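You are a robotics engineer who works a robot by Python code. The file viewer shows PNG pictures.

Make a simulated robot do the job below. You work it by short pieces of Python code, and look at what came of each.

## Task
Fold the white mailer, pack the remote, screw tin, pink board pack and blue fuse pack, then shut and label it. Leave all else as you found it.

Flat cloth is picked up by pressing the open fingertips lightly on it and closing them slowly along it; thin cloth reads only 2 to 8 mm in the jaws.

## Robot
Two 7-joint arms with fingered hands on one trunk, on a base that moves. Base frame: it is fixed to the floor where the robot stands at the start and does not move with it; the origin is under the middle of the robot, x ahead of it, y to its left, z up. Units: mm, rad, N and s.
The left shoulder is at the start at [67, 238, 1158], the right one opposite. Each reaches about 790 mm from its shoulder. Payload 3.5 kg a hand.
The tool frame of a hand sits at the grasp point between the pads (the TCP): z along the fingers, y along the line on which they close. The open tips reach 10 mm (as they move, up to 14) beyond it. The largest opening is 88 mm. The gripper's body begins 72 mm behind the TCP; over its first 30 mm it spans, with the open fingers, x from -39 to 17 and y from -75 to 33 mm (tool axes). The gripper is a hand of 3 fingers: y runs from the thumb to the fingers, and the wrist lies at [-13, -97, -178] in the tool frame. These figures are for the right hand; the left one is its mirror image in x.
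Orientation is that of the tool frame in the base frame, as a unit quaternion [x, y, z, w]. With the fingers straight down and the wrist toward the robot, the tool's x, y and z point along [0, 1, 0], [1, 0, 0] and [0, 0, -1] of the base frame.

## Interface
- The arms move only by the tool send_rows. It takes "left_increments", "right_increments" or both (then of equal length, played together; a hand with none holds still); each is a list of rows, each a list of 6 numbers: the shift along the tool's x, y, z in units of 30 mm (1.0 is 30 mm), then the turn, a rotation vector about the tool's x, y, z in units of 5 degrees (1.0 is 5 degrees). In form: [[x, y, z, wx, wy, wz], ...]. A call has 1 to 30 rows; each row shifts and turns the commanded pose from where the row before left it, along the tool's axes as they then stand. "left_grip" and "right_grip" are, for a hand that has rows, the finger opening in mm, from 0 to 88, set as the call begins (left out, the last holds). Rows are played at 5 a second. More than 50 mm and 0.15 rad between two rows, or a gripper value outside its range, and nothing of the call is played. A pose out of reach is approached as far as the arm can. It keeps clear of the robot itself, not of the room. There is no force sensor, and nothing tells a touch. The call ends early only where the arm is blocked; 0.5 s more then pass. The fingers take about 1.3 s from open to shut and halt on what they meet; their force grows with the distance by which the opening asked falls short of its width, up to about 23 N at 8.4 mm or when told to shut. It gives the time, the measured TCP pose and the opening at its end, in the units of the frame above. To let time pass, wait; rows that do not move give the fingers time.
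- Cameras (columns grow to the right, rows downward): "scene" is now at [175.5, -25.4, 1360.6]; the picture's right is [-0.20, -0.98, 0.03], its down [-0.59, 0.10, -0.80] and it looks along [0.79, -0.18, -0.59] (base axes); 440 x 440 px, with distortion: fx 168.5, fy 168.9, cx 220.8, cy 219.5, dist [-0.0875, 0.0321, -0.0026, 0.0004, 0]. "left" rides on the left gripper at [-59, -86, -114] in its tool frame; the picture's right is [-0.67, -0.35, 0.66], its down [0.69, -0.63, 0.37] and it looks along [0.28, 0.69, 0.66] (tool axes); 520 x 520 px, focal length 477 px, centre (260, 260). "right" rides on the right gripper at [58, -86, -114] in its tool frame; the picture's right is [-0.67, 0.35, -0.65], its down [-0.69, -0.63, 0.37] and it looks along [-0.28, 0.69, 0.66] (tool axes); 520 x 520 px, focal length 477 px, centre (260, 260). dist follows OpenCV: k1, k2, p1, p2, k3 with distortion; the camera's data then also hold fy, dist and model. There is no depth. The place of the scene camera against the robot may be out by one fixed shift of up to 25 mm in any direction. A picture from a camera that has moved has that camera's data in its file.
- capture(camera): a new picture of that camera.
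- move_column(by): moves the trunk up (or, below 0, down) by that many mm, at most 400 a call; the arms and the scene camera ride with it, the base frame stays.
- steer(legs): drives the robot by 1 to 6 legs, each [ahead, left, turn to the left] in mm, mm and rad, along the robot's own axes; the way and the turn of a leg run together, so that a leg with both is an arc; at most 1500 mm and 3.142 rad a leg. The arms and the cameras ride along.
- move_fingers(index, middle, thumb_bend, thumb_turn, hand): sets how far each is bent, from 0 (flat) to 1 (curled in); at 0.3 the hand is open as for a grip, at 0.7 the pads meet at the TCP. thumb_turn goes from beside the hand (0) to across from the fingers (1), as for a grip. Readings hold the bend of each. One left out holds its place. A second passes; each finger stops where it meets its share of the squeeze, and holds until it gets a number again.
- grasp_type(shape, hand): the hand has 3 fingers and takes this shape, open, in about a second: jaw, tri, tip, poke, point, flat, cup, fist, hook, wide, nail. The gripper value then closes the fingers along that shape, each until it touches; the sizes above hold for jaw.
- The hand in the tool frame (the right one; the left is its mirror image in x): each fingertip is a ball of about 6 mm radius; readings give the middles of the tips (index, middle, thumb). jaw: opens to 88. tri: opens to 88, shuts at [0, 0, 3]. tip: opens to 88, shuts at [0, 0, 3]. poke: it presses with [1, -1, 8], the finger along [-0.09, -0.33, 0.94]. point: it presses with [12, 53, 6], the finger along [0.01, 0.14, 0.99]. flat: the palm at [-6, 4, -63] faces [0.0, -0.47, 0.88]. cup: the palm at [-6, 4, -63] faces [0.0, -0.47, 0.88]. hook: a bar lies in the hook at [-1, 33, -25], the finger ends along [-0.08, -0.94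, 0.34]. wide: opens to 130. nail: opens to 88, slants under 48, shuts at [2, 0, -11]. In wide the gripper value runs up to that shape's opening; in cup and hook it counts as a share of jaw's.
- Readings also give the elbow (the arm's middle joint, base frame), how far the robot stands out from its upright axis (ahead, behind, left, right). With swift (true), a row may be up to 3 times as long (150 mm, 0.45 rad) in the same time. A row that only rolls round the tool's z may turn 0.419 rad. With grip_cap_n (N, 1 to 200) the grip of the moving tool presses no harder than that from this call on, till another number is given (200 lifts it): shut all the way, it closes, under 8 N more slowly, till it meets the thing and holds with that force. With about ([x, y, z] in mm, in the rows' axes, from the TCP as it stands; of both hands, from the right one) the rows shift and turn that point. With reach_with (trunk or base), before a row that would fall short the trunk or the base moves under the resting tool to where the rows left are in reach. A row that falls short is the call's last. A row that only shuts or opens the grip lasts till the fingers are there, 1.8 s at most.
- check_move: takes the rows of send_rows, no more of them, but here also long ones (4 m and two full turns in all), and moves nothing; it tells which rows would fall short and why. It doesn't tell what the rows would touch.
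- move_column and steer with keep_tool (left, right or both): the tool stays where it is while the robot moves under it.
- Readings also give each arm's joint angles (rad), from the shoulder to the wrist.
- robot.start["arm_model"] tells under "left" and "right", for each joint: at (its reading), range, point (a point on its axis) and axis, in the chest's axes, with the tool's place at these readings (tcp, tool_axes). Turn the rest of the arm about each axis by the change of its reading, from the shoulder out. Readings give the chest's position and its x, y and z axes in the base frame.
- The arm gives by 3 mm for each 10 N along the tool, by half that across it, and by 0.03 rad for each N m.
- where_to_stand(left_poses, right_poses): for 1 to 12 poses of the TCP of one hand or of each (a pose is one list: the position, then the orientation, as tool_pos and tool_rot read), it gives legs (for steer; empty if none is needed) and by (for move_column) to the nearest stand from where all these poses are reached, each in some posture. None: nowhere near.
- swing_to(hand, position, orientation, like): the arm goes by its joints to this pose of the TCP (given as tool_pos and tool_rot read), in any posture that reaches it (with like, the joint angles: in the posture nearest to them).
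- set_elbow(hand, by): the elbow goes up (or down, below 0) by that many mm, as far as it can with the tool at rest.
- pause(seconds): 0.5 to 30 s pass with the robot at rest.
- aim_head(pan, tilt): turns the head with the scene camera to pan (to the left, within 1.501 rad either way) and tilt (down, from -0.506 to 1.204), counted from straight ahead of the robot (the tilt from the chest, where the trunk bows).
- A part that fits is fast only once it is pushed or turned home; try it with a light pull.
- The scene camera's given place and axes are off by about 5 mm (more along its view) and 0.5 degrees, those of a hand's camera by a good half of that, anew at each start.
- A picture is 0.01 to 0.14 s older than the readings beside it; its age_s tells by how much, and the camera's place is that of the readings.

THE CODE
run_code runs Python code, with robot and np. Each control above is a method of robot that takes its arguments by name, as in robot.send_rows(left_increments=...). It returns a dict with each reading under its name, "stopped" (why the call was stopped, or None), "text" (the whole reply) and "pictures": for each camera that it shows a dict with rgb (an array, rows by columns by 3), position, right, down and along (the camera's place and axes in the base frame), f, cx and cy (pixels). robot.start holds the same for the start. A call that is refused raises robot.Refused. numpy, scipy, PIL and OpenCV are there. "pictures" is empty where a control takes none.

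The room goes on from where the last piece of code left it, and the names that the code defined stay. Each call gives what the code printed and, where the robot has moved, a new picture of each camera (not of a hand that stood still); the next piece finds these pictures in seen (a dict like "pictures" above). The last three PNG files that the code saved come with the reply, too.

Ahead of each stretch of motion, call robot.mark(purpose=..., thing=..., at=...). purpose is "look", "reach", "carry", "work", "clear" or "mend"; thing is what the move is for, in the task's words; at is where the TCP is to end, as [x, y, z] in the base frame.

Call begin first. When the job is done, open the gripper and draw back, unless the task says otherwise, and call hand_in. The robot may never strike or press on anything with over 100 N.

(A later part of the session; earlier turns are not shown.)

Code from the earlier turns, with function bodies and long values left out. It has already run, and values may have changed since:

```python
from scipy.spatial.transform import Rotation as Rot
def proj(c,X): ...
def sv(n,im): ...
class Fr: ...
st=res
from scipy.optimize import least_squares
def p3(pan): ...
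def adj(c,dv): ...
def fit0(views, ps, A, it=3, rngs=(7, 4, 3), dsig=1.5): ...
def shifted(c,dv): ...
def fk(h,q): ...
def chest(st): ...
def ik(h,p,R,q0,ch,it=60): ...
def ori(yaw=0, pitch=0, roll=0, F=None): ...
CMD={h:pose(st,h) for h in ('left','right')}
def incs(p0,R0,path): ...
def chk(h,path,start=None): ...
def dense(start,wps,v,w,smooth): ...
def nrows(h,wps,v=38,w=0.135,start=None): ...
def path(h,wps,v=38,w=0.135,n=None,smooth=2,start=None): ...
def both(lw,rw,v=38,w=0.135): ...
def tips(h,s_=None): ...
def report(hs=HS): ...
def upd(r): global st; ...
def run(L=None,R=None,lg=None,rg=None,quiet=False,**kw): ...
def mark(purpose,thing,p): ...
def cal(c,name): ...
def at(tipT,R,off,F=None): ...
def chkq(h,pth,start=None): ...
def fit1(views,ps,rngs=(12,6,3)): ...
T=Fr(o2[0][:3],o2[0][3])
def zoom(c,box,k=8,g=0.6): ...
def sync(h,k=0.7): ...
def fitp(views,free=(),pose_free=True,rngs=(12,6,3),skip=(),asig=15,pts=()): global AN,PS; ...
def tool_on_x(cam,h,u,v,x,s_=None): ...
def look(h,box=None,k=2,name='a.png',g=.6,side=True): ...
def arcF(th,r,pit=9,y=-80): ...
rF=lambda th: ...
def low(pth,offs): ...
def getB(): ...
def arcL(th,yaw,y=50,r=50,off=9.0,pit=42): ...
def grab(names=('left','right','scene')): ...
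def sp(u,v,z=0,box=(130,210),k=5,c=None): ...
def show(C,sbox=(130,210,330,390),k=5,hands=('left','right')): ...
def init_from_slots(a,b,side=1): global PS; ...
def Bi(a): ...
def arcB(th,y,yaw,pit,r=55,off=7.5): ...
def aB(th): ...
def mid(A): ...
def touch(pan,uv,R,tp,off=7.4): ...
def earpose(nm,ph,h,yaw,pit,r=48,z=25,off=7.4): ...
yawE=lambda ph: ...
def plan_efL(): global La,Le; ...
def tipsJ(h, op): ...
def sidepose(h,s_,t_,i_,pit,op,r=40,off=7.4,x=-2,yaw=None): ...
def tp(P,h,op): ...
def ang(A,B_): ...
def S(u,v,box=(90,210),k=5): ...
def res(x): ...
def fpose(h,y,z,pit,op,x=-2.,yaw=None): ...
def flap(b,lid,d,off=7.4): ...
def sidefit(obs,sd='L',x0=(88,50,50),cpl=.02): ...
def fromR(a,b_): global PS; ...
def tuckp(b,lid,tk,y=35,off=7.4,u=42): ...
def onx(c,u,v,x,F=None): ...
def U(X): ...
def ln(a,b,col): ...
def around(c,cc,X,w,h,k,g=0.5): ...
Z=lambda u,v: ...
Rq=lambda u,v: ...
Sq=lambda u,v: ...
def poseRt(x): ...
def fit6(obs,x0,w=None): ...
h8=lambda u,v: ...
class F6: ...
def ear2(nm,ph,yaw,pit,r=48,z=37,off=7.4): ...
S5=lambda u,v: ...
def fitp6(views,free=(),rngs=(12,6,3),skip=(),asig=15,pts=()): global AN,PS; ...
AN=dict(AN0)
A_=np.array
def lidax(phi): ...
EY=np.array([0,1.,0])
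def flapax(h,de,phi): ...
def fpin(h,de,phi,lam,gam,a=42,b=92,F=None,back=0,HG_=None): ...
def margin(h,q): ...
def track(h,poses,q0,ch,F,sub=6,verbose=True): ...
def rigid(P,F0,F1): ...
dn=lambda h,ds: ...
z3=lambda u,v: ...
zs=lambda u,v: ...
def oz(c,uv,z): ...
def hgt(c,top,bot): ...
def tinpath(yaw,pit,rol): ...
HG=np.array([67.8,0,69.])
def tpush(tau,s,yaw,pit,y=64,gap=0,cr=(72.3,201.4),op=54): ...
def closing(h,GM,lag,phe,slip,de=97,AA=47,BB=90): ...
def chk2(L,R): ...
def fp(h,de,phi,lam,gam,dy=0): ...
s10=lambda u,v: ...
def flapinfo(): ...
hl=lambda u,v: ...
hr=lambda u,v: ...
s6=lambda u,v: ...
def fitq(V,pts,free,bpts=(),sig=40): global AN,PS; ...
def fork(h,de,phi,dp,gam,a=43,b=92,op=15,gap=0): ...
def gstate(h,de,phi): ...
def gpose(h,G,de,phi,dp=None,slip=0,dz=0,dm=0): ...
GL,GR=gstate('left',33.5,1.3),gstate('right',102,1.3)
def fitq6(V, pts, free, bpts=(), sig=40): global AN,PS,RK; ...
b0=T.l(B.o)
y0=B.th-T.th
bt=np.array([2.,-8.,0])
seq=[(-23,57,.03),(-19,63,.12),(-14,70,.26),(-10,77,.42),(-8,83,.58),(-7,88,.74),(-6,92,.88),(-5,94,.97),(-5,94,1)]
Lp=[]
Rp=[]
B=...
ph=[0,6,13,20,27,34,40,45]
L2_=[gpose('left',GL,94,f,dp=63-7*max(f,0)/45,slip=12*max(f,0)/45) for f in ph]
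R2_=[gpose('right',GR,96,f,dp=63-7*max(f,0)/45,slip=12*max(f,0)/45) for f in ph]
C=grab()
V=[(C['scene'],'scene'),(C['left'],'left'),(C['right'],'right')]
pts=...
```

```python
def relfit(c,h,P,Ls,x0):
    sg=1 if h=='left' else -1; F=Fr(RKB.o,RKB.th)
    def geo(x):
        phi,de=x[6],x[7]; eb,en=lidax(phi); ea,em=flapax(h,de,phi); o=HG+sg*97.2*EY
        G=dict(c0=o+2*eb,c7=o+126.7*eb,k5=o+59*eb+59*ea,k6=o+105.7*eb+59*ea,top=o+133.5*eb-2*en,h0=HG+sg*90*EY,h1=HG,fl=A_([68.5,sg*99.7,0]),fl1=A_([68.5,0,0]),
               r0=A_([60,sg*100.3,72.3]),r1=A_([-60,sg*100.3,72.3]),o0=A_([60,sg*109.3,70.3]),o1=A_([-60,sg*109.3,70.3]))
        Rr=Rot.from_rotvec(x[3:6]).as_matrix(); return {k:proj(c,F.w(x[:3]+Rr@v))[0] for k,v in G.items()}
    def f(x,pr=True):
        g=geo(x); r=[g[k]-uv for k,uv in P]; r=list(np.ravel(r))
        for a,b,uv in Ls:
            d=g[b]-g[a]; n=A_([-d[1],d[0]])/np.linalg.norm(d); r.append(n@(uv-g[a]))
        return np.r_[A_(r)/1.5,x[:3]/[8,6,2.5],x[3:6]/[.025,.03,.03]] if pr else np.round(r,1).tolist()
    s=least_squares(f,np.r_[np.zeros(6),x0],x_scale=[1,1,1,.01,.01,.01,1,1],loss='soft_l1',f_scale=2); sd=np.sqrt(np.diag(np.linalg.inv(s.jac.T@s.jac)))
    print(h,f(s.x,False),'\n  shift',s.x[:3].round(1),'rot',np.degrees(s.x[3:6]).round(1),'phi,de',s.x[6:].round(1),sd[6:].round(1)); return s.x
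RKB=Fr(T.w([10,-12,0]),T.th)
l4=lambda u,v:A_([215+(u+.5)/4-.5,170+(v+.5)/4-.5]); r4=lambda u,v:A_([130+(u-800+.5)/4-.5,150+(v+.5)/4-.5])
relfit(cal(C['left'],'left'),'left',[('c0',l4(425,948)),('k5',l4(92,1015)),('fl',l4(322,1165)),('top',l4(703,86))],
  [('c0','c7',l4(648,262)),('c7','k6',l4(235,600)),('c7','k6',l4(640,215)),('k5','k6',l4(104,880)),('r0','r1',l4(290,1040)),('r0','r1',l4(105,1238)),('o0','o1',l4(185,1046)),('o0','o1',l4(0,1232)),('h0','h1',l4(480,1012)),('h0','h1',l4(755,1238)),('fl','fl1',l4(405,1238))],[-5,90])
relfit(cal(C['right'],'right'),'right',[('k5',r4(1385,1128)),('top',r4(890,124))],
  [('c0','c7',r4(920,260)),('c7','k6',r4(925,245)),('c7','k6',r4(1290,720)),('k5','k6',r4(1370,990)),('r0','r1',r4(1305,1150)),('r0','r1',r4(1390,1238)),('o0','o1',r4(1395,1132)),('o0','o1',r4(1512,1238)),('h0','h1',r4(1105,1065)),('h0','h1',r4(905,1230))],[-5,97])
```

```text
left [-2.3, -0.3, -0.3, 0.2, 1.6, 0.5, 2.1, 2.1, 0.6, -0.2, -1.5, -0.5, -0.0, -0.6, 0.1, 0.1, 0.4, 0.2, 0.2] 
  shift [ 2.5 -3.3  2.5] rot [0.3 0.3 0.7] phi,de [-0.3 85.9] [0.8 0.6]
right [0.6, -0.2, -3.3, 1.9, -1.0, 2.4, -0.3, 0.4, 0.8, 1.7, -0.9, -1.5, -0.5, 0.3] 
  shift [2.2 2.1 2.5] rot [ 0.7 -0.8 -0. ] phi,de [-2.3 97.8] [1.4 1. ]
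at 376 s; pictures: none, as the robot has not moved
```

```python
B=Fr(T.w([12.3,-12.6,2.8]),T.th+np.radians(.3))
GL,GR=gstate('left',86,-1.2),gstate('right',98,-1.2)
for G in (GL,GR): print({k:np.round(v,1).tolist() for k,v in G.items() if k!='R'})
B=Fr(T.w([12.3,-12.6,0]),T.th+np.radians(.3))
Lp=[gpose('left',GL,d,-1.2,dp=GL['dp']+4*s,dz=2.8*(1-s)) for d,s in ((89,.35),(94,.75),(98.5,1))]
Rp=[gpose('right',GR,d,-1.2,dp=GR['dp']-5*s,dz=2.8*(1-s)) for d,s in ((98,.35),(98.3,.75),(98.5,1))]
print(chk2(Lp,Rp).split('\n')[0])
run(Lp,Rp)
C=grab()
sv('a.png',np.hstack([zoom(C['left'],(215,170,415,480),4,.5),zoom(C['right'],(130,150,330,460),4,.5)]))
sv('b.png',zoom(C['scene'],(130,220,260,340),8,.7))
```

```text
{'c': [-1.0, -0.2, 2.3], 'a': 44.2, 'b': 91.4, 'm': 1.0, 'phi': -1.2, 'dp': 62.8, 'err': [-0.6, 0.6, -3.5]}
{'c': [-0.4, 4.6, 2.1], 'a': 41.5, 'b': 94.2, 'm': -2.1, 'phi': -1.2, 'dp': 63.4, 'err': [-1.7, -3.4, 1.7]}
every row is in reach
t 376.9
left T [ 37.   79.  162.1] err [ 0.3  1.  -3.5] [0.7 0.3 1. ] open 0.0 wide [0.65, 0.7, 0.71, 1.0] 
   tips [[-4.5, 8.5, 4.7], [9.1, 6.7, 2.0], [-3.3, -4.0, 2.8]] -> [[46.2, 84.5, 161.8], [35.0, 86.5, 153.7], [39.5, 73.7, 162.9]] 
   q [0.72, 0.13, -0.52, 1.94, 0.4, -2.32, 2.84] elbow [-270.3  230.7  111.5]
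right T [  36.9 -104.3  164.8] err [-1.3 -5.6  0.6] [-0.5  0.1 -1.6] open 7.5 wide [0.62, 0.66, 0.74, 1.0] 
   tips [[4.4, 14.4, 4.1], [-9.3, 9.9, 3.3], [2.0, -2.3, 1.1]] -> [[49.4, -113.8, 164.9], [38.7, -114.4, 155.2], [37.6, -101.3, 165.7]] 
   q [0.65, 0.22, -0.47, 2.05, 0.4, -2.1, 2.61] elbow [-282.1 -272.9  101.6]
at 377 s; pictures: scene, right, left, a.png, b.png
```

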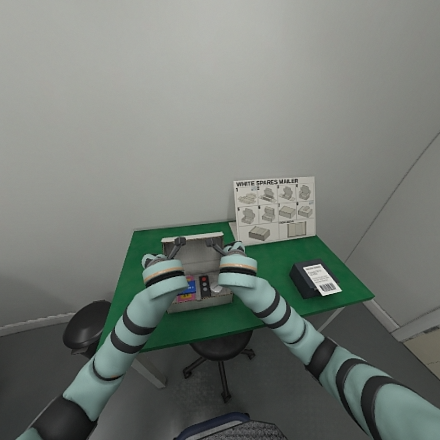

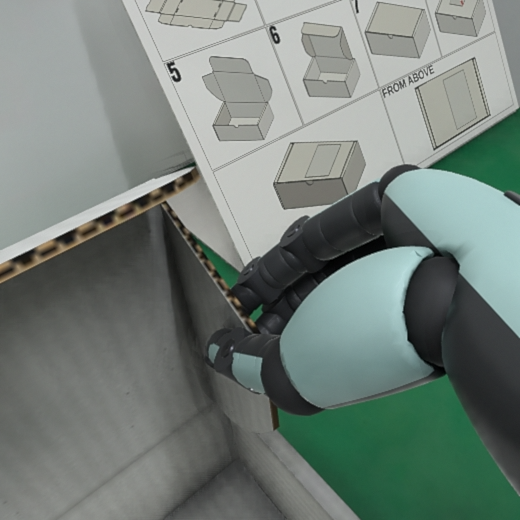

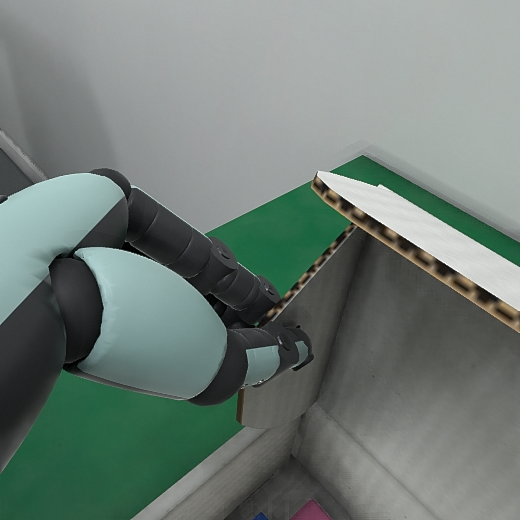

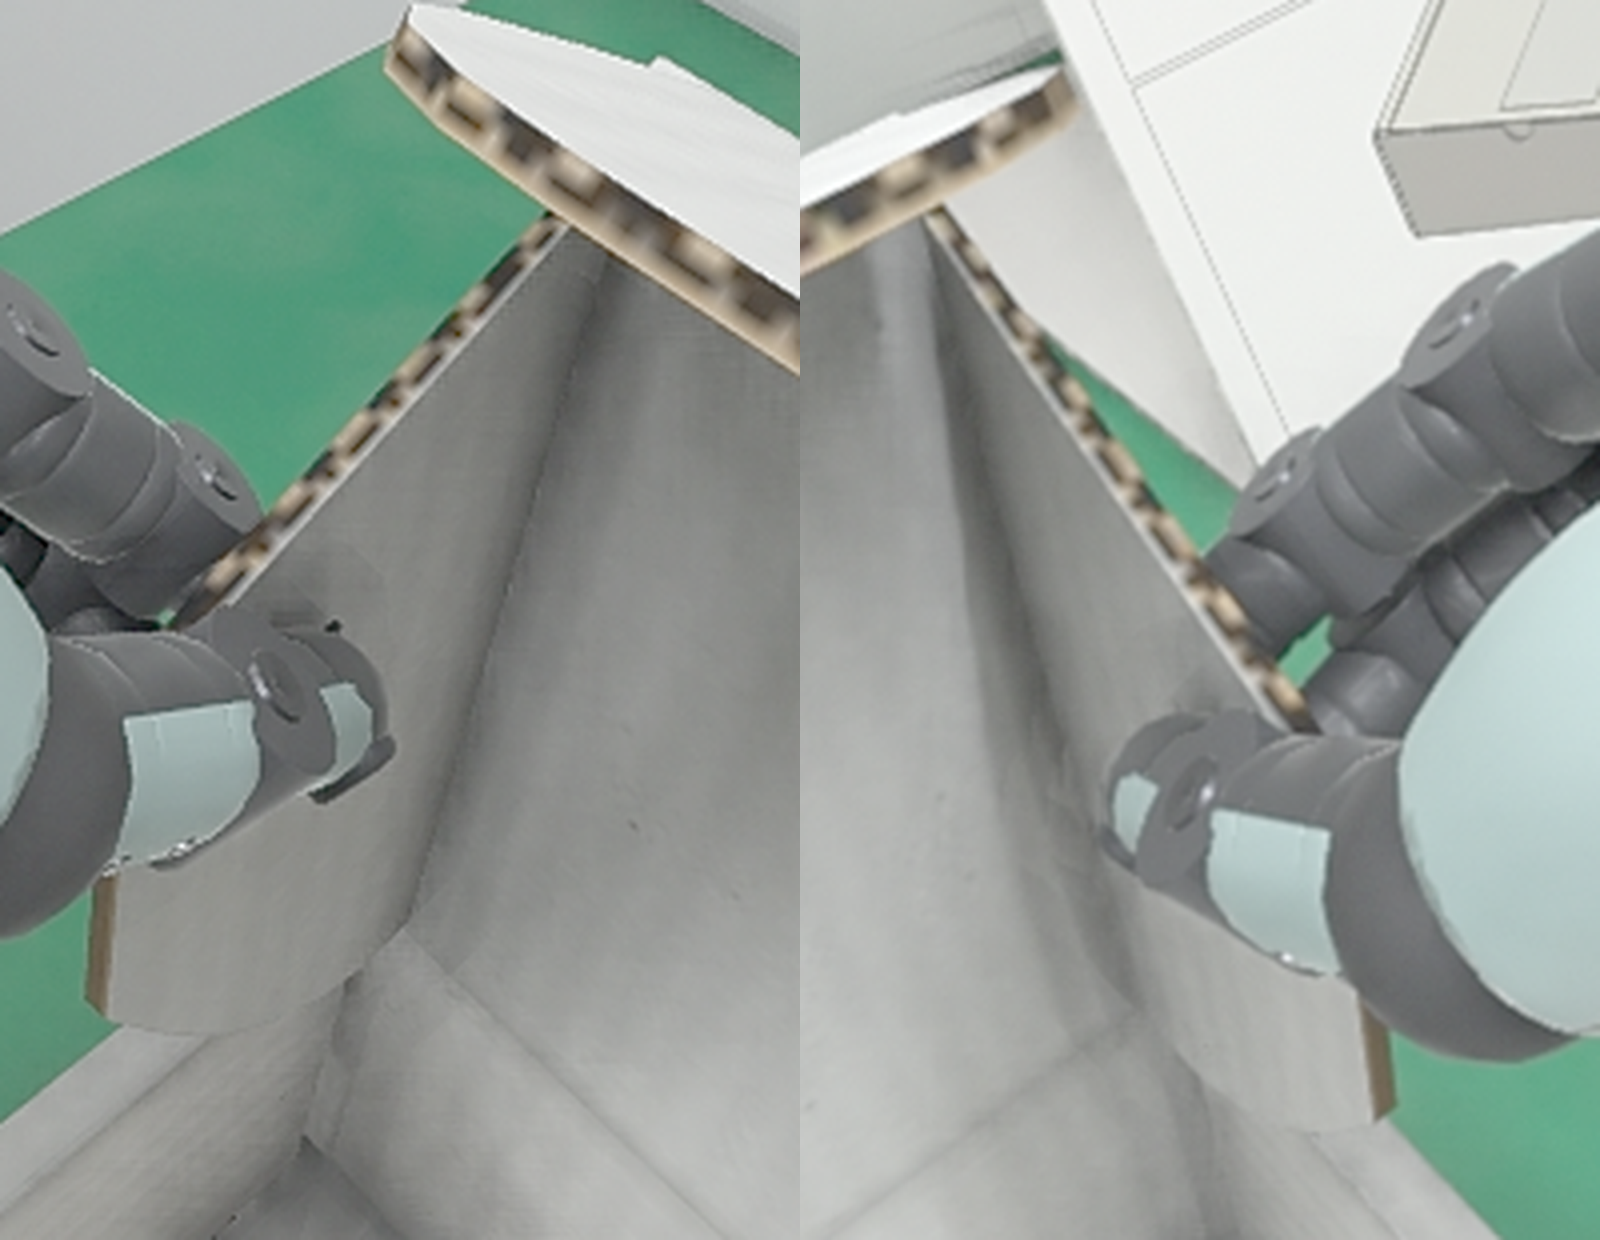

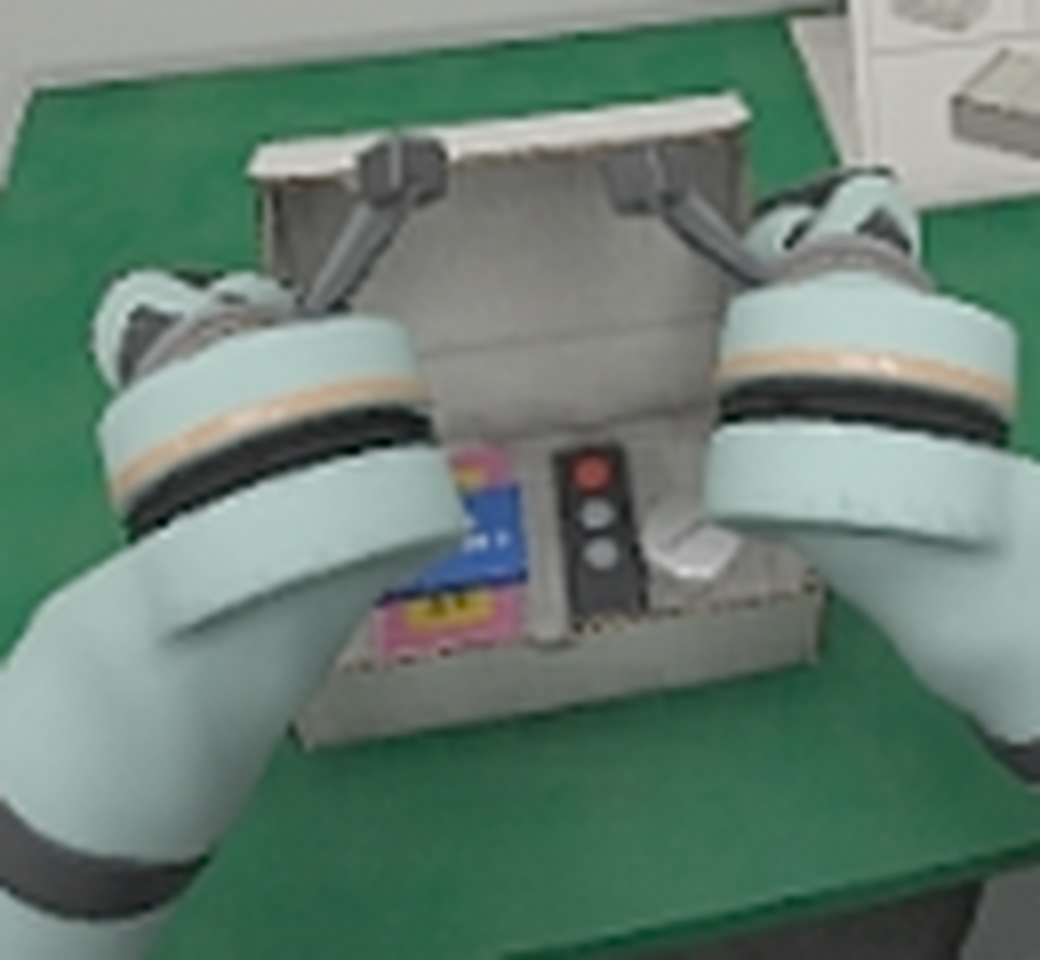

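```python
RKB=B
xl=relfit(cal(C['left'],'left'),'left',[('c0',l4(410,920)),('k5',l4(108,1017)),('fl',l4(303,1137)),('top',l4(655,58))],
  [('c0','c7',l4(610,262)),('c7','k6',l4(235,600)),('c7','k6',l4(570,228)),('k5','k6',l4(118,880)),('r0','r1',l4(215,1040)),('r0','r1',l4(0,1232)),('o0','o1',l4(118,1024)),('o0','o1',l4(0,1120)),('h0','h1',l4(470,995)),('h0','h1',l4(730,1238)),('fl','fl1',l4(400,1232))],[-1,93])
xr=relfit(cal(C['right'],'right'),'right',[('k5',r4(1374,1120)),('top',r4(897,114))],
  [('c0','c7',r4(930,240)),('c7','k6',r4(925,215)),('c7','k6',r4(1288,728)),('k5','k6',r4(1358,990)),('r0','r1',r4(1290,1140)),('r0','r1',r4(1378,1238)),('o0','o1',r4(1385,1120)),('o0','o1',r4(1502,1238)),('h0','h1',r4(1090,1042)),('h0','h1',r4(830,1230))],[-1,97])
```

```text
left [-2.7, -1.2, -0.8, 0.3, 2.4, 1.0, 4.8, 1.6, 2.1, 0.2, -1.4, -0.4, -0.5, -1.9, 1.0, 1.2, 0.5, 0.3, -0.1] 
  shift [ 1.4 -1.1  0.5] rot [0.6 1.  0.6] phi,de [ 1.  95.2] [0.9 0.7]
right [0.1, -0.1, -1.9, 1.1, -0.4, 1.7, -0.2, -0.1, 2.1, 2.1, -1.4, -2.5, -0.7, 0.6] 
  shift [1.1 2.9 1.6] rot [ 0.6 -0.3  0.1] phi,de [-0.1 95.4] [1.4 0.9]
at 377 s; pictures: none, as the robot has not moved
```

```python
B=Fr(B.w([1.3,0.5,0]),B.th); PS=np.r_[B.o,B.th]
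GL,GR=gstate('left',95.2,.5),gstate('right',95.4,.5)
for G in (GL,GR): print({k:np.round(v,1).tolist() for k,v in G.items() if k!='R'})
ph=[3,8,14,20,26,32,38,43,45]
mk=lambda h,G,d,f:gpose(h,G,d,f,slip=12*f/45,dz=-min(f/8,1)*0.8)
Lp=[mk('left',GL,95.2,f) for f in ph]; Rp=[mk('right',GR,95.4,f) for f in ph]
print('\n'.join(l[:300] for l in chk2(Lp,Rp).split('\n') if 'fingertips' not in l))
w=lambda P,o:P[0]+P[1]@np.array(o,float)
for P,Q in list(zip(Lp,Rp))[::2]:
    print(B.l(P[0]).round(),B.l(Q[0]).round(),'wrists',B.l(w(P,[13,-97,-178])).round(),B.l(w(Q,[-13,-97,-178])).round(),'cams',round(np.linalg.norm(w(P,[-59,-86,-114])-w(Q,[58,-86,-114]))),'palm',B.l(w(P,[24,0,-55])).round(),B.l(w(P,[39,-50,-100])).round())
```

```text
{'c': [-0.5, 1.8, 3.1], 'a': 40.4, 'b': 91.7, 'm': 2.0, 'phi': 0.5, 'dp': 66.9, 'err': [0.6, 0.9, -3.5]}
{'c': [-0.2, 4.9, 2.4], 'a': 40.2, 'b': 94.2, 'm': -2.3, 'phi': 0.5, 'dp': 58.4, 'err': [-3.0, -5.1, 0.7]}
every row is in reach
[ 20.  90. 163.] [ 20. -87. 162.] wrists [-149.   63.  273.] [-154.  -84.  266.] cams 81 palm [-33. 113. 180.] [-93.  86. 200.]
[  3.  90. 152.] [  3. -87. 150.] wrists [-180.   63.  237.] [-184.  -84.  229.] cams 81 palm [-51. 113. 162.] [-113.   86.  173.]
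[-12.  90. 137.] [-13. -87. 135.] wrists [-206.   63.  193.] [-210.  -84.  184.] cams 81 palm [-67. 113. 138.] [-131.   86.  140.]
[-24.  90. 119.] [-25. -87. 117.] wrists [-224.   63.  145.] [-227.  -84.  135.] cams 81 palm [-79. 113. 112.] [-141.   86.  104.]
[-29.  90. 108.] [-30. -87. 105.] wrists [-230.   63.  116.] [-233.  -84.  106.] cams 81 palm [-83. 113.  96.] [-145.   86.   82.]
at 377 s; pictures: scene
```

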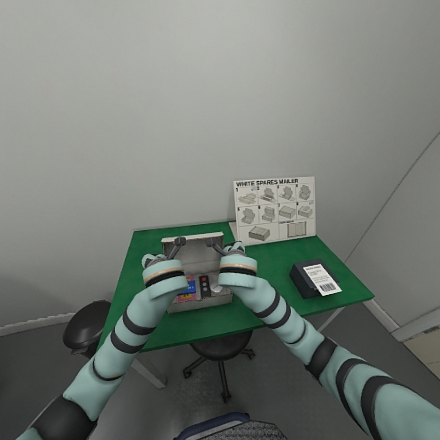

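```python
ph=[3,8,14,20,26,31,35,37]
for sl in (0,3,6):
    mk=lambda h,G,d,f:gpose(h,G,d,f,slip=sl*f/37,dz=-min(f/8,1)*0.8)
    Lp=[mk('left',GL,95.2,f) for f in ph]; Rp=[mk('right',GR,95.4,f) for f in ph]
    print(sl,'\n'.join(l[:300] for l in chk2(Lp,Rp).split('\n') if 'fingertips' not in l))
    P,Q=Lp[-1],Rp[-1]; print(B.l(P[0]).round(),B.l(w(P,[13,-97,-178])).round(),'palm',B.l(w(P,[24,0,-55])).round(),B.l(w(P,[39,-50,-100])).round())
track('left',[CMD['left']]+Lp[1::2],st['left_joint angles'],chest(st),B)
```

```text
0 every row is in reach
[-23.  90. 120.] [-224.   63.  114.] palm [-76. 113. 104.] [-137.   86.   87.]
3 every row is in reach
[-23.  90. 121.] [-225.   63.  125.] palm [-77. 113. 107.] [-138.   86.   93.]
6 every row is in reach
[-23.  90. 121.] [-224.   63.  135.] palm [-78. 113. 110.] [-140.   86.   99.]
   [ 0.7  0.1 -0.5  1.9  0.4 -2.3  2.8] err 0 0 elb [-278.  251.  112.] wr [-142.   63.  280.] cam [-50.  36. 290.]
   [ 0.7  0.2 -0.6  2.   0.3 -2.2  2.9] err 0 0 elb [-293.  270.  102.] wr [-165.   63.  255.] cam [-75.  36. 274.]
   [ 0.6  0.2 -0.7  2.  -0.  -2.   2.9] err 0 0 elb [-321.  291.   88.] wr [-196.   63.  209.] cam [-110.   36.  244.]
   [ 0.4  0.2 -0.8  2.  -0.4 -1.8  3. ] err 0 0 elb [-358.  296.   72.] wr [-216.   63.  162.] cam [-138.   36.  210.]
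   [ 0.3  0.2 -0.8  1.9 -0.6 -1.6  3. ] err 0 0 elb [-384.  289.   62.] wr [-224.   63.  136.] cam [-150.   36.  190.]
at 377 s; pictures: scene
```

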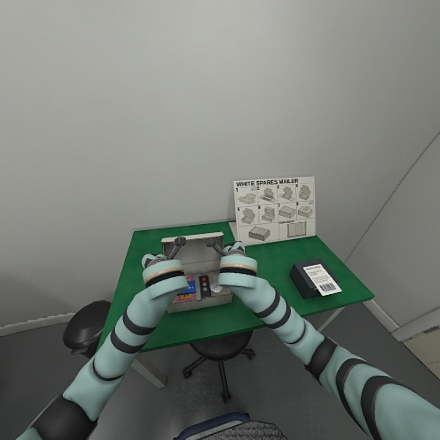

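```python
ph=[3,8,14,20,26,32,37,41,42.5]
mk=lambda h,G,d,f:gpose(h,G,d,f,slip=2*f/42,dz=-min(f/8,1)*0.8)
Lp=[mk('left',GL,95.2,f) for f in ph]; Rp=[mk('right',GR,95.4,f) for f in ph]
t_=chk2(Lp,Rp); print(t_[:300])
if t_.startswith('every'):
    mark('work','white mailer lid',Rp[-1][0])
    run(Lp,Rp)
    C=grab(); AN.update(lid=41,dL=95,dR=95)
    show(C,sbox=(110,200,290,350),k=6); flapinfo()
```

```text
every row is in reach
left fingertips at the last pose, as now bent (base frame): [[803.0, 360.0, 917.0], [800.0, 363.0, 903.0], [794.0, 352.0, 914.0]]
right fingertips at the last pose, as now bent (base frame): [[750.0, 181.0, 920.0], [747.0, 181.0, 905.0], [744.0, 195.0, 912.0]]
t 379.1
left T [-13.3  79.1 108.6] err [ 1.1  1.3 -3. ] [0.1 0.2 1.2] open 0.0 wide [0.63, 0.7, 0.7, 1.0] 
   tips [[-5.9, 8.4, 4.1], [9.4, 5.8, 2.8], [-1.5, -3.7, 1.9]] -> [[-6.7, 84.3, 115.7], [-9.0, 85.6, 100.4], [-12.7, 74.7, 109.2]] 
   q [0.18, 0.07, -0.67, 1.84, -1.07, -1.25, 3.02] elbow [-421.5  234.7   47.3]
right T [ -16.7 -101.5  109.9] err [-2.3 -2.5  1.1] [ 0.2 -0.1 -0.9] open 6.6 wide [0.61, 0.67, 0.72, 1.0] 
   tips [[6.6, 14.1, 4.5], [-10.3, 9.3, 2.5], [-0.4, -3.0, 0.7]] -> [[-7.1, -109.7, 120.0], [-10.0, -111.6, 102.7], [-17.3, -98.8, 108.6]] 
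   q [0.22, 0.29, -0.73, 1.91, -0.99, -1.21, 3.02] elbow [-412.9 -307.7   56.7]
left TCP [-26.5  91.3 108.6] cmd [-27.5  90.  111.6] [[33.1, 93.5, -2.2], [45.0, 83.7, -4.6], [42.8, 92.7, 6.5]]
right TCP [-30.8 -89.2 109.9] cmd [-28.4 -86.7 108.8] [[31.2, 97.6, -3.0], [44.8, 86.8, -6.1], [47.4, 96.0, 6.6]]
at 379 s; pictures: scene, right, left, s.png, h.png
```

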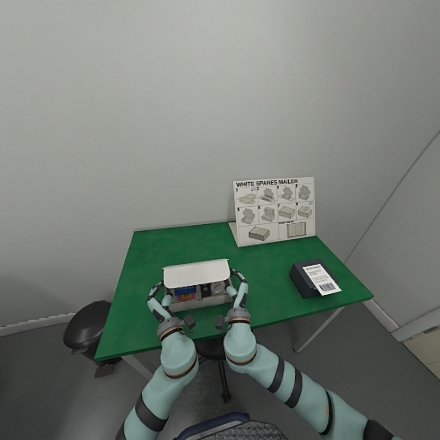

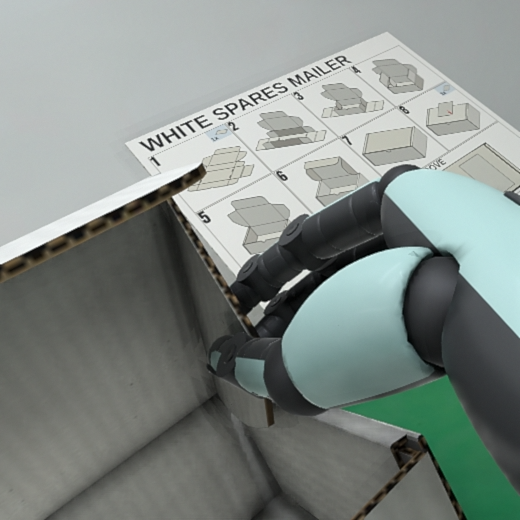

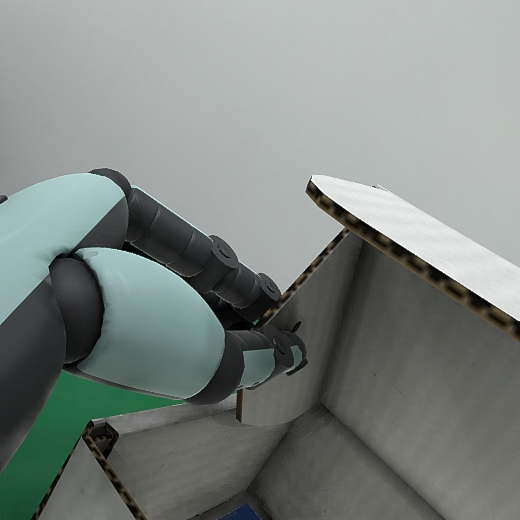

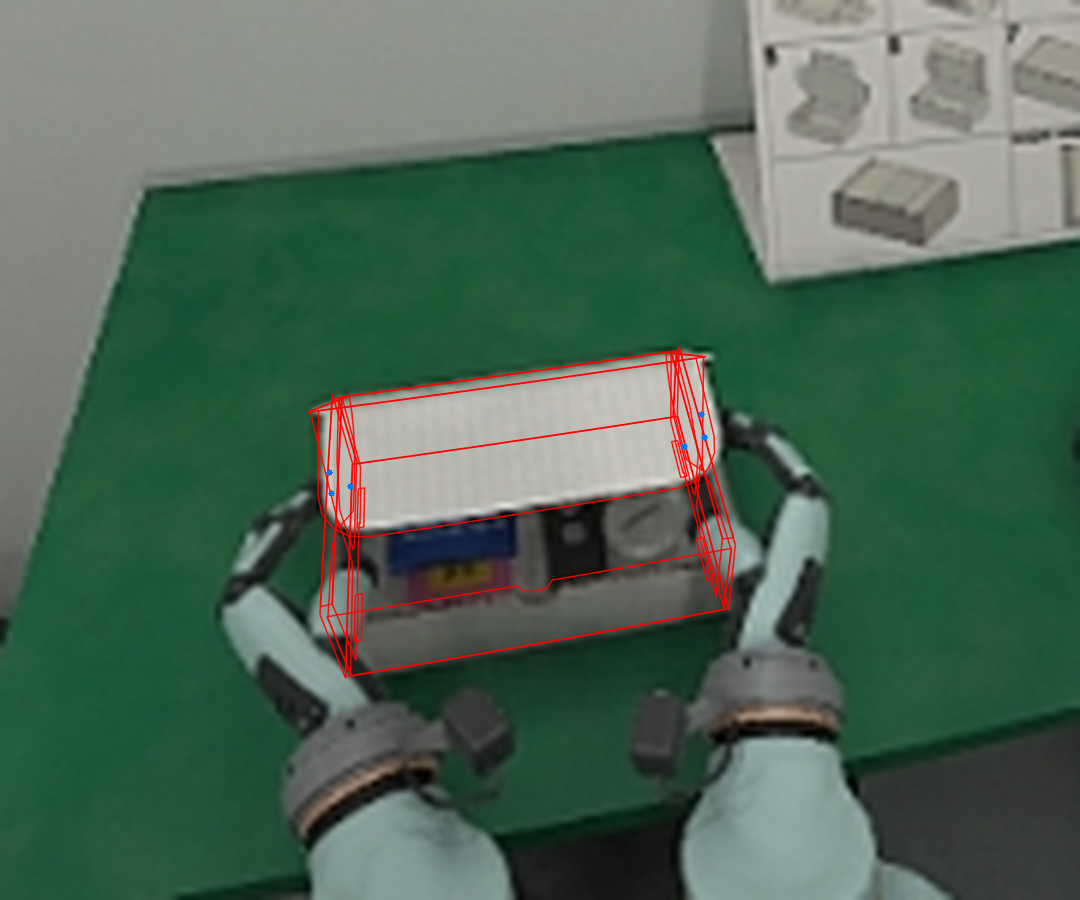

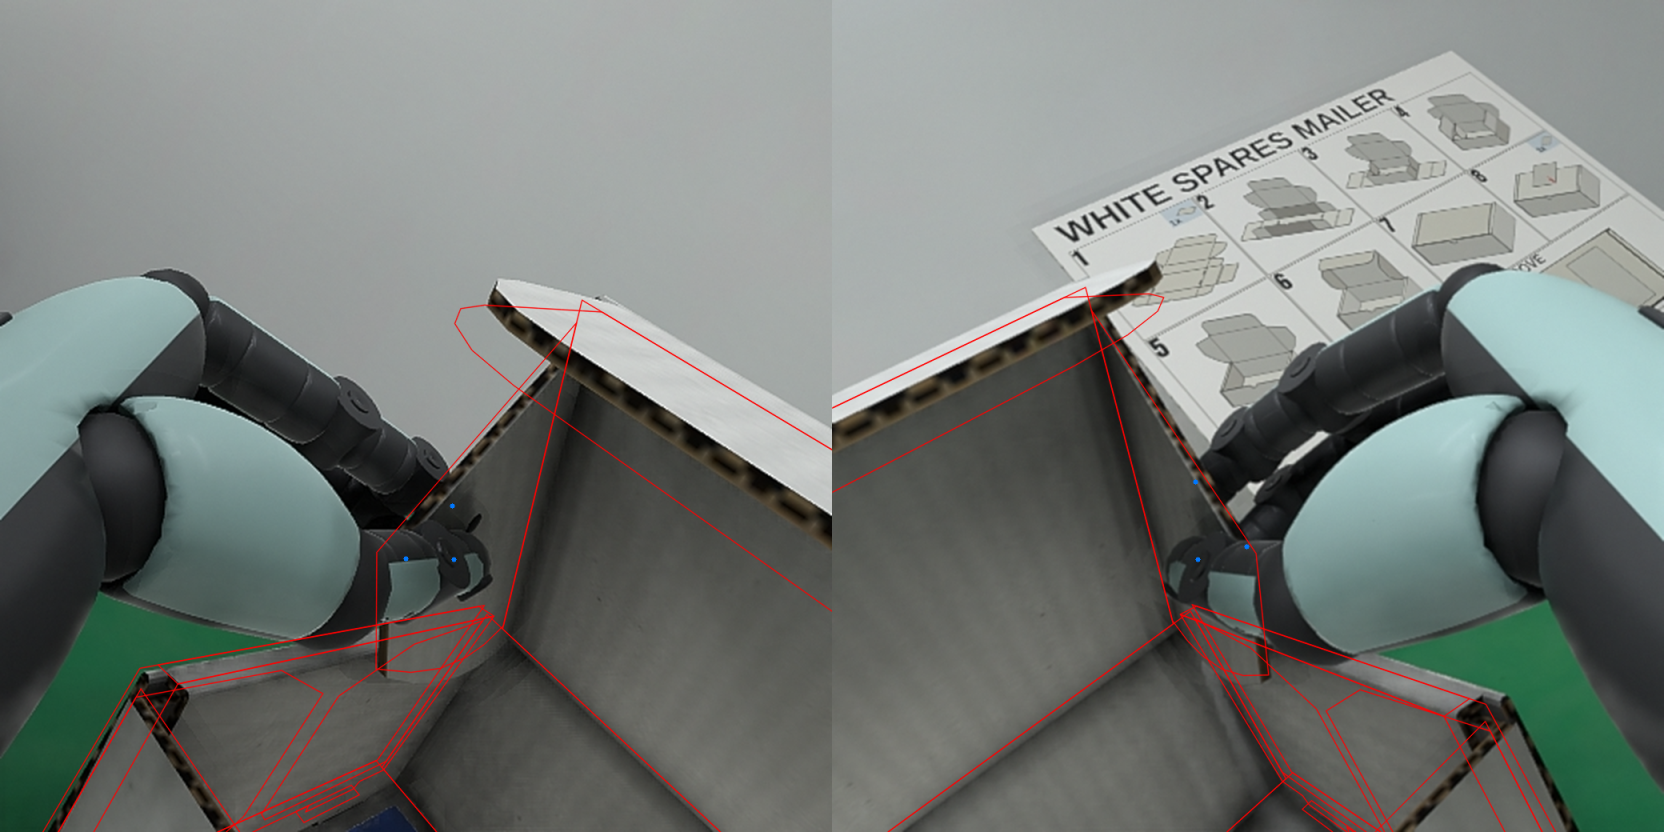

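```python
sv('a.png',np.hstack([zoom(C['left'],(60,330,360,520),3,.45),zoom(C['right'],(180,330,480,520),3,.45)]))
upd(robot.pause(seconds=4))
mark('clear','white mailer dust flaps',CMD['right'][0])
rel={h:(CMD[h][0]+B.R@np.array([0,s*2.,0]),CMD[h][1]) for h,s in (('left',1),('right',-1))}
run([rel['left']]*3,[rel['right']]*3,lg=21,rg=23,grip_cap_n=200)
C=grab(); V=[(C['scene'],'scene'),(C['left'],'left'),(C['right'],'right')]
AN.update(lid=37,dL=90,dR=90,tuck=58)
show(C,sbox=(110,200,290,350),k=6); flapinfo()
```

```text
t 385.1
left T [-14.6  77.1 109.4] err [-0.2 -2.6 -2.2] [0.1 0.3 0. ] open 24.0 wide [0.59, 0.6, 0.6, 1.0] 
   tips [[-4.6, 18.0, 3.5], [8.9, 16.9, 3.1], [-0.8, -16.6, 2.1]] -> [[-5.2, 91.5, 117.3], [-6.1, 93.6, 103.9], [-18.2, 61.0, 106.6]] 
   q [0.18, 0.08, -0.68, 1.84, -1.06, -1.24, 3.01] elbow [-427.2  242.8   49.1]
right T [-16.1 -99.3 109.1] err [-1.7  1.6  0.3] [0.  0.1 0.1] open 26.3 wide [0.55, 0.59, 0.6, 1.0] 
   tips [[5.3, 22.5, 3.2], [-9.0, 18.4, 2.7], [0.6, -18.3, 3.5]] -> [[-3.7, -115.4, 120.6], [-5.2, -116.6, 105.8], [-21.0, -82.1, 103.9]] 
   q [0.2, 0.28, -0.71, 1.91, -1.0, -1.16, 3.0] elbow [-415.1 -301.6   57.3]
left TCP [-27.7  89.4 109.4] cmd [-27.5  92.  111.6] [[37.5, 91.2, -6.5], [46.5, 81.3, -8.6], [54.4, 91.1, 24.0]]
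right TCP [-30.2 -87.1 109.1] cmd [-28.4 -88.7 108.8] [[35.1, 93.6, -6.0], [45.4, 82.9, -7.1], [58.9, 91.1, 27.4]]
at 385 s; pictures: scene, right, left, a.png, s.png, h.png
```

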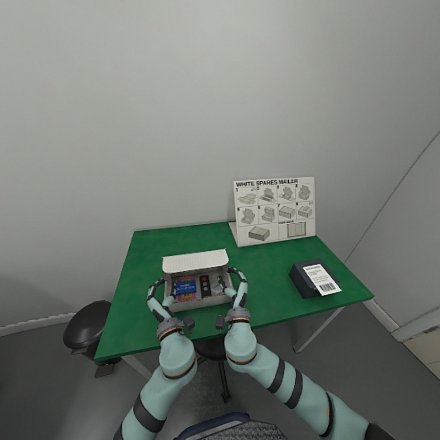

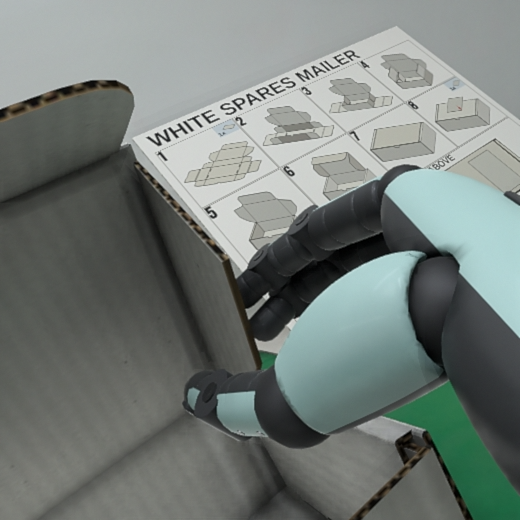

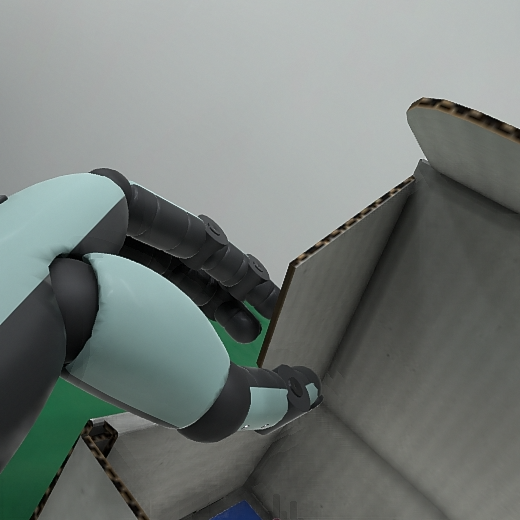

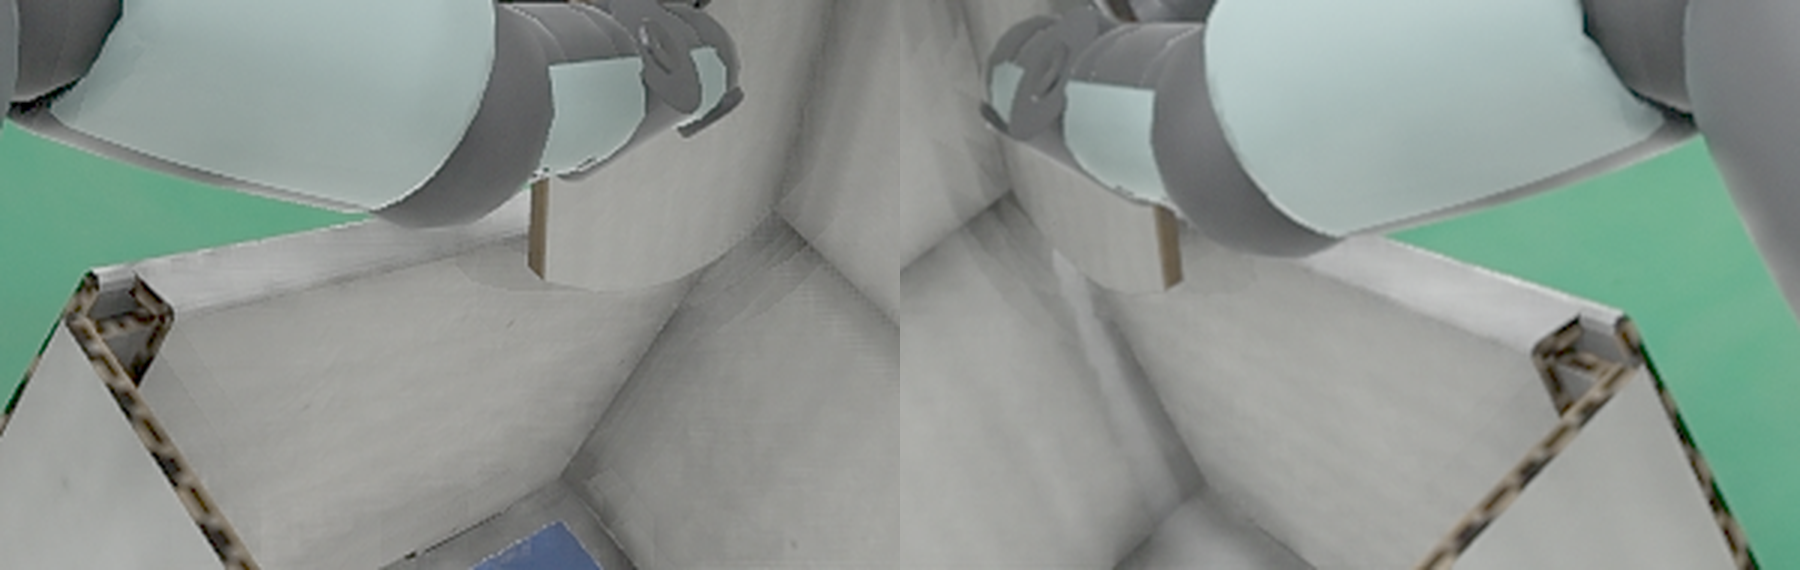

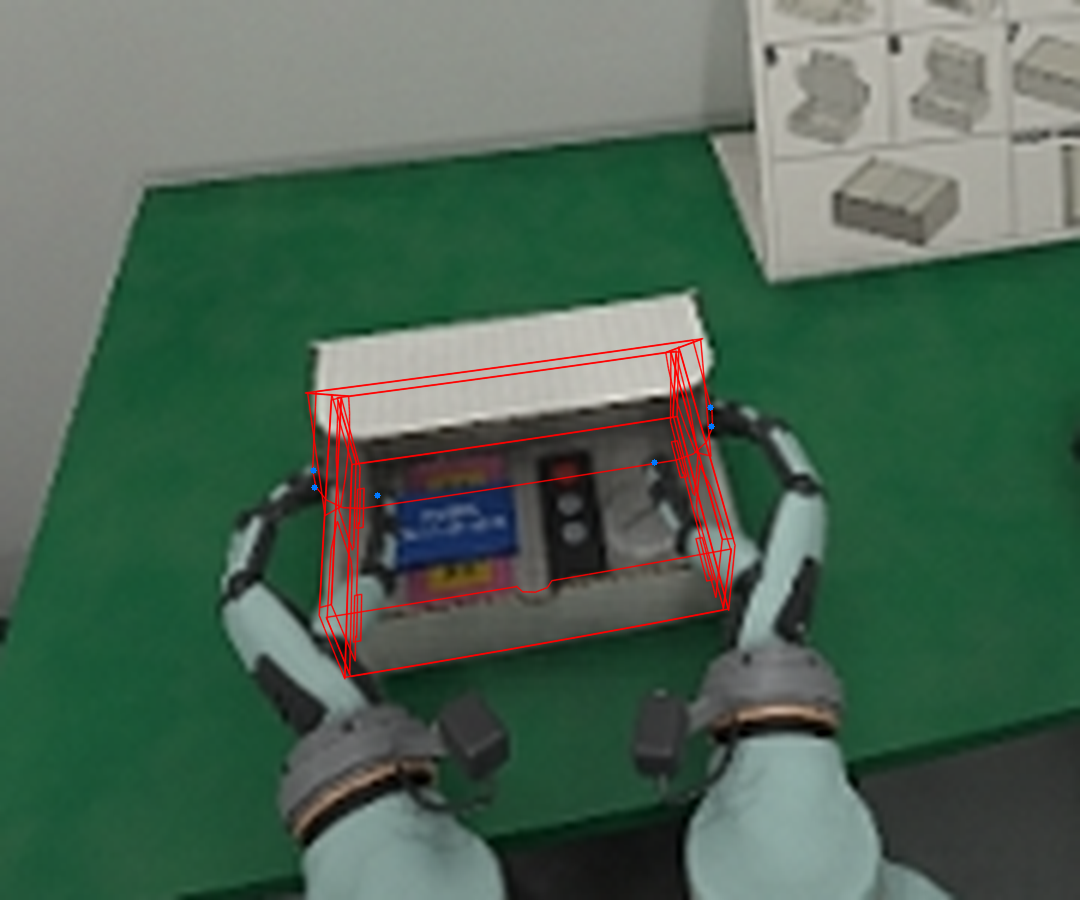

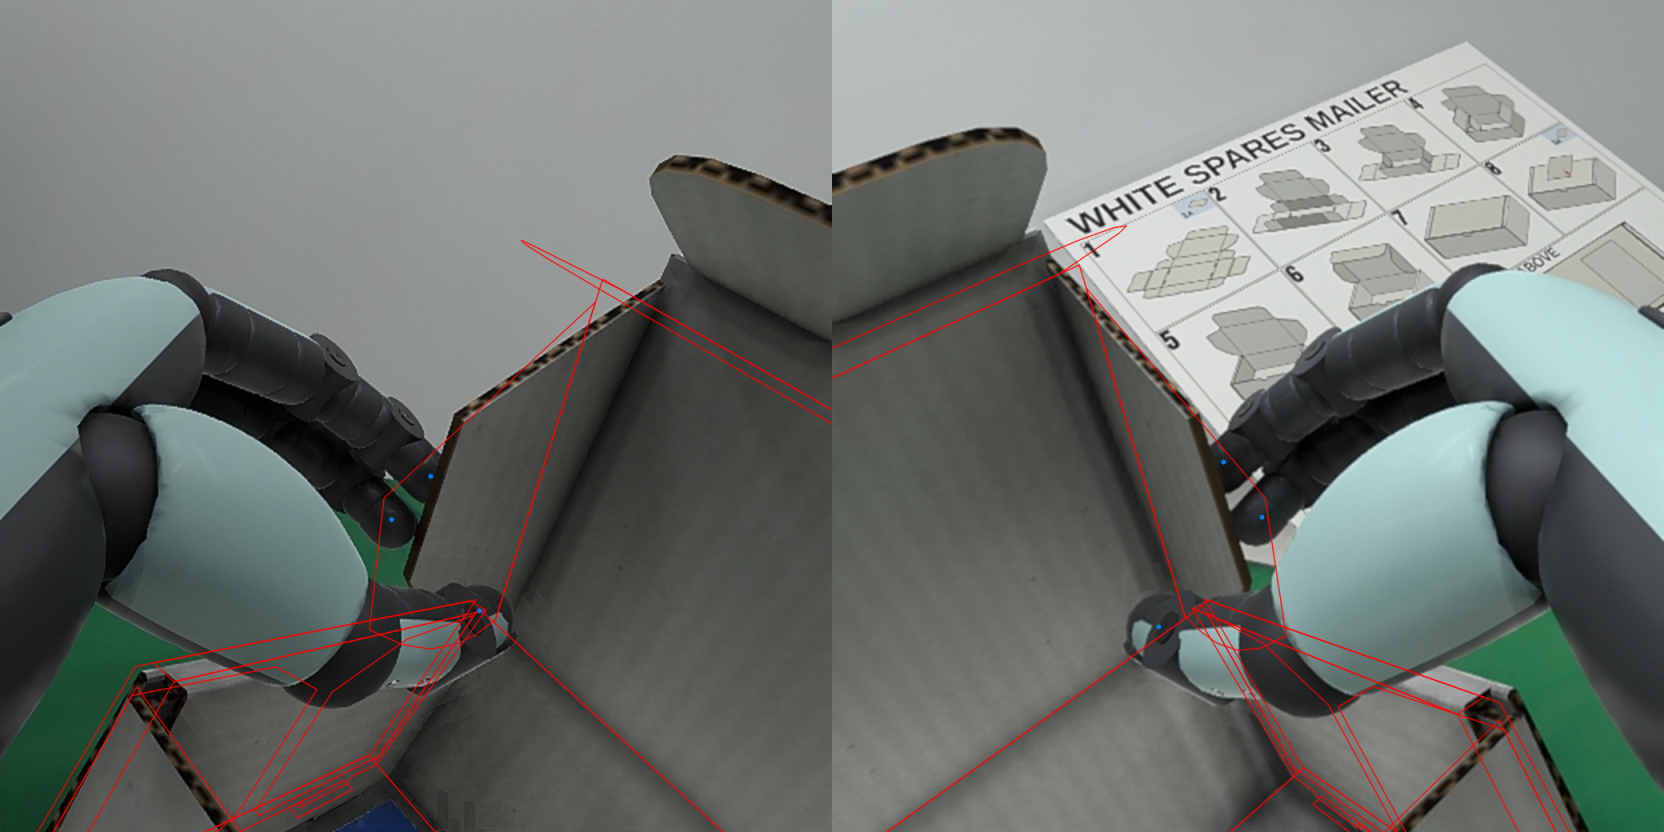

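```python
C=grab()
report()
print(PS,AN)
show(C,(110,200,290,350),6)
```

```text
left T [-14.6  77.1 109.4] err [-0.2 -2.6 -2.2] [0.1 0.3 0. ] open 24.0 wide [0.59, 0.6, 0.6, 1.0] 
   tips [[-4.6, 18.0, 3.5], [8.9, 16.9, 3.1], [-0.8, -16.6, 2.1]] -> [[-5.2, 91.5, 117.3], [-6.1, 93.6, 103.9], [-18.2, 61.0, 106.6]] 
   q [0.18, 0.08, -0.68, 1.84, -1.06, -1.24, 3.01] elbow [-427.2  242.8   49.1]
right T [-16.1 -99.3 109.1] err [-1.7  1.6  0.3] [0.  0.1 0.1] open 26.3 wide [0.55, 0.59, 0.6, 1.0] 
   tips [[5.3, 22.5, 3.2], [-9.0, 18.4, 2.7], [0.6, -18.3, 3.5]] -> [[-3.7, -115.4, 120.6], [-5.2, -116.6, 105.8], [-21.0, -82.1, 103.9]] 
   q [0.2, 0.28, -0.71, 1.91, -1.0, -1.16, 3.0] elbow [-415.1 -301.6   57.3]
[795.8 266.  801.8  -0.3] {'f': np.float64(88.65245453870185), 'efL': 90, 'efR': 91, 'b': np.float64(91.30649642627837), 'lid': 37, 'dL': 90, 'dR': 90, 'tuck': 58, 'ebL': 90, 'ebR': 90, 'sL': np.float64(89.8713059901321), 'tL': 80, 'iL': 100, 'sR': np.float64(90.75618682848729), 'tR': 80, 'iR': 100}
at 385 s; pictures: s.png, h.png
```

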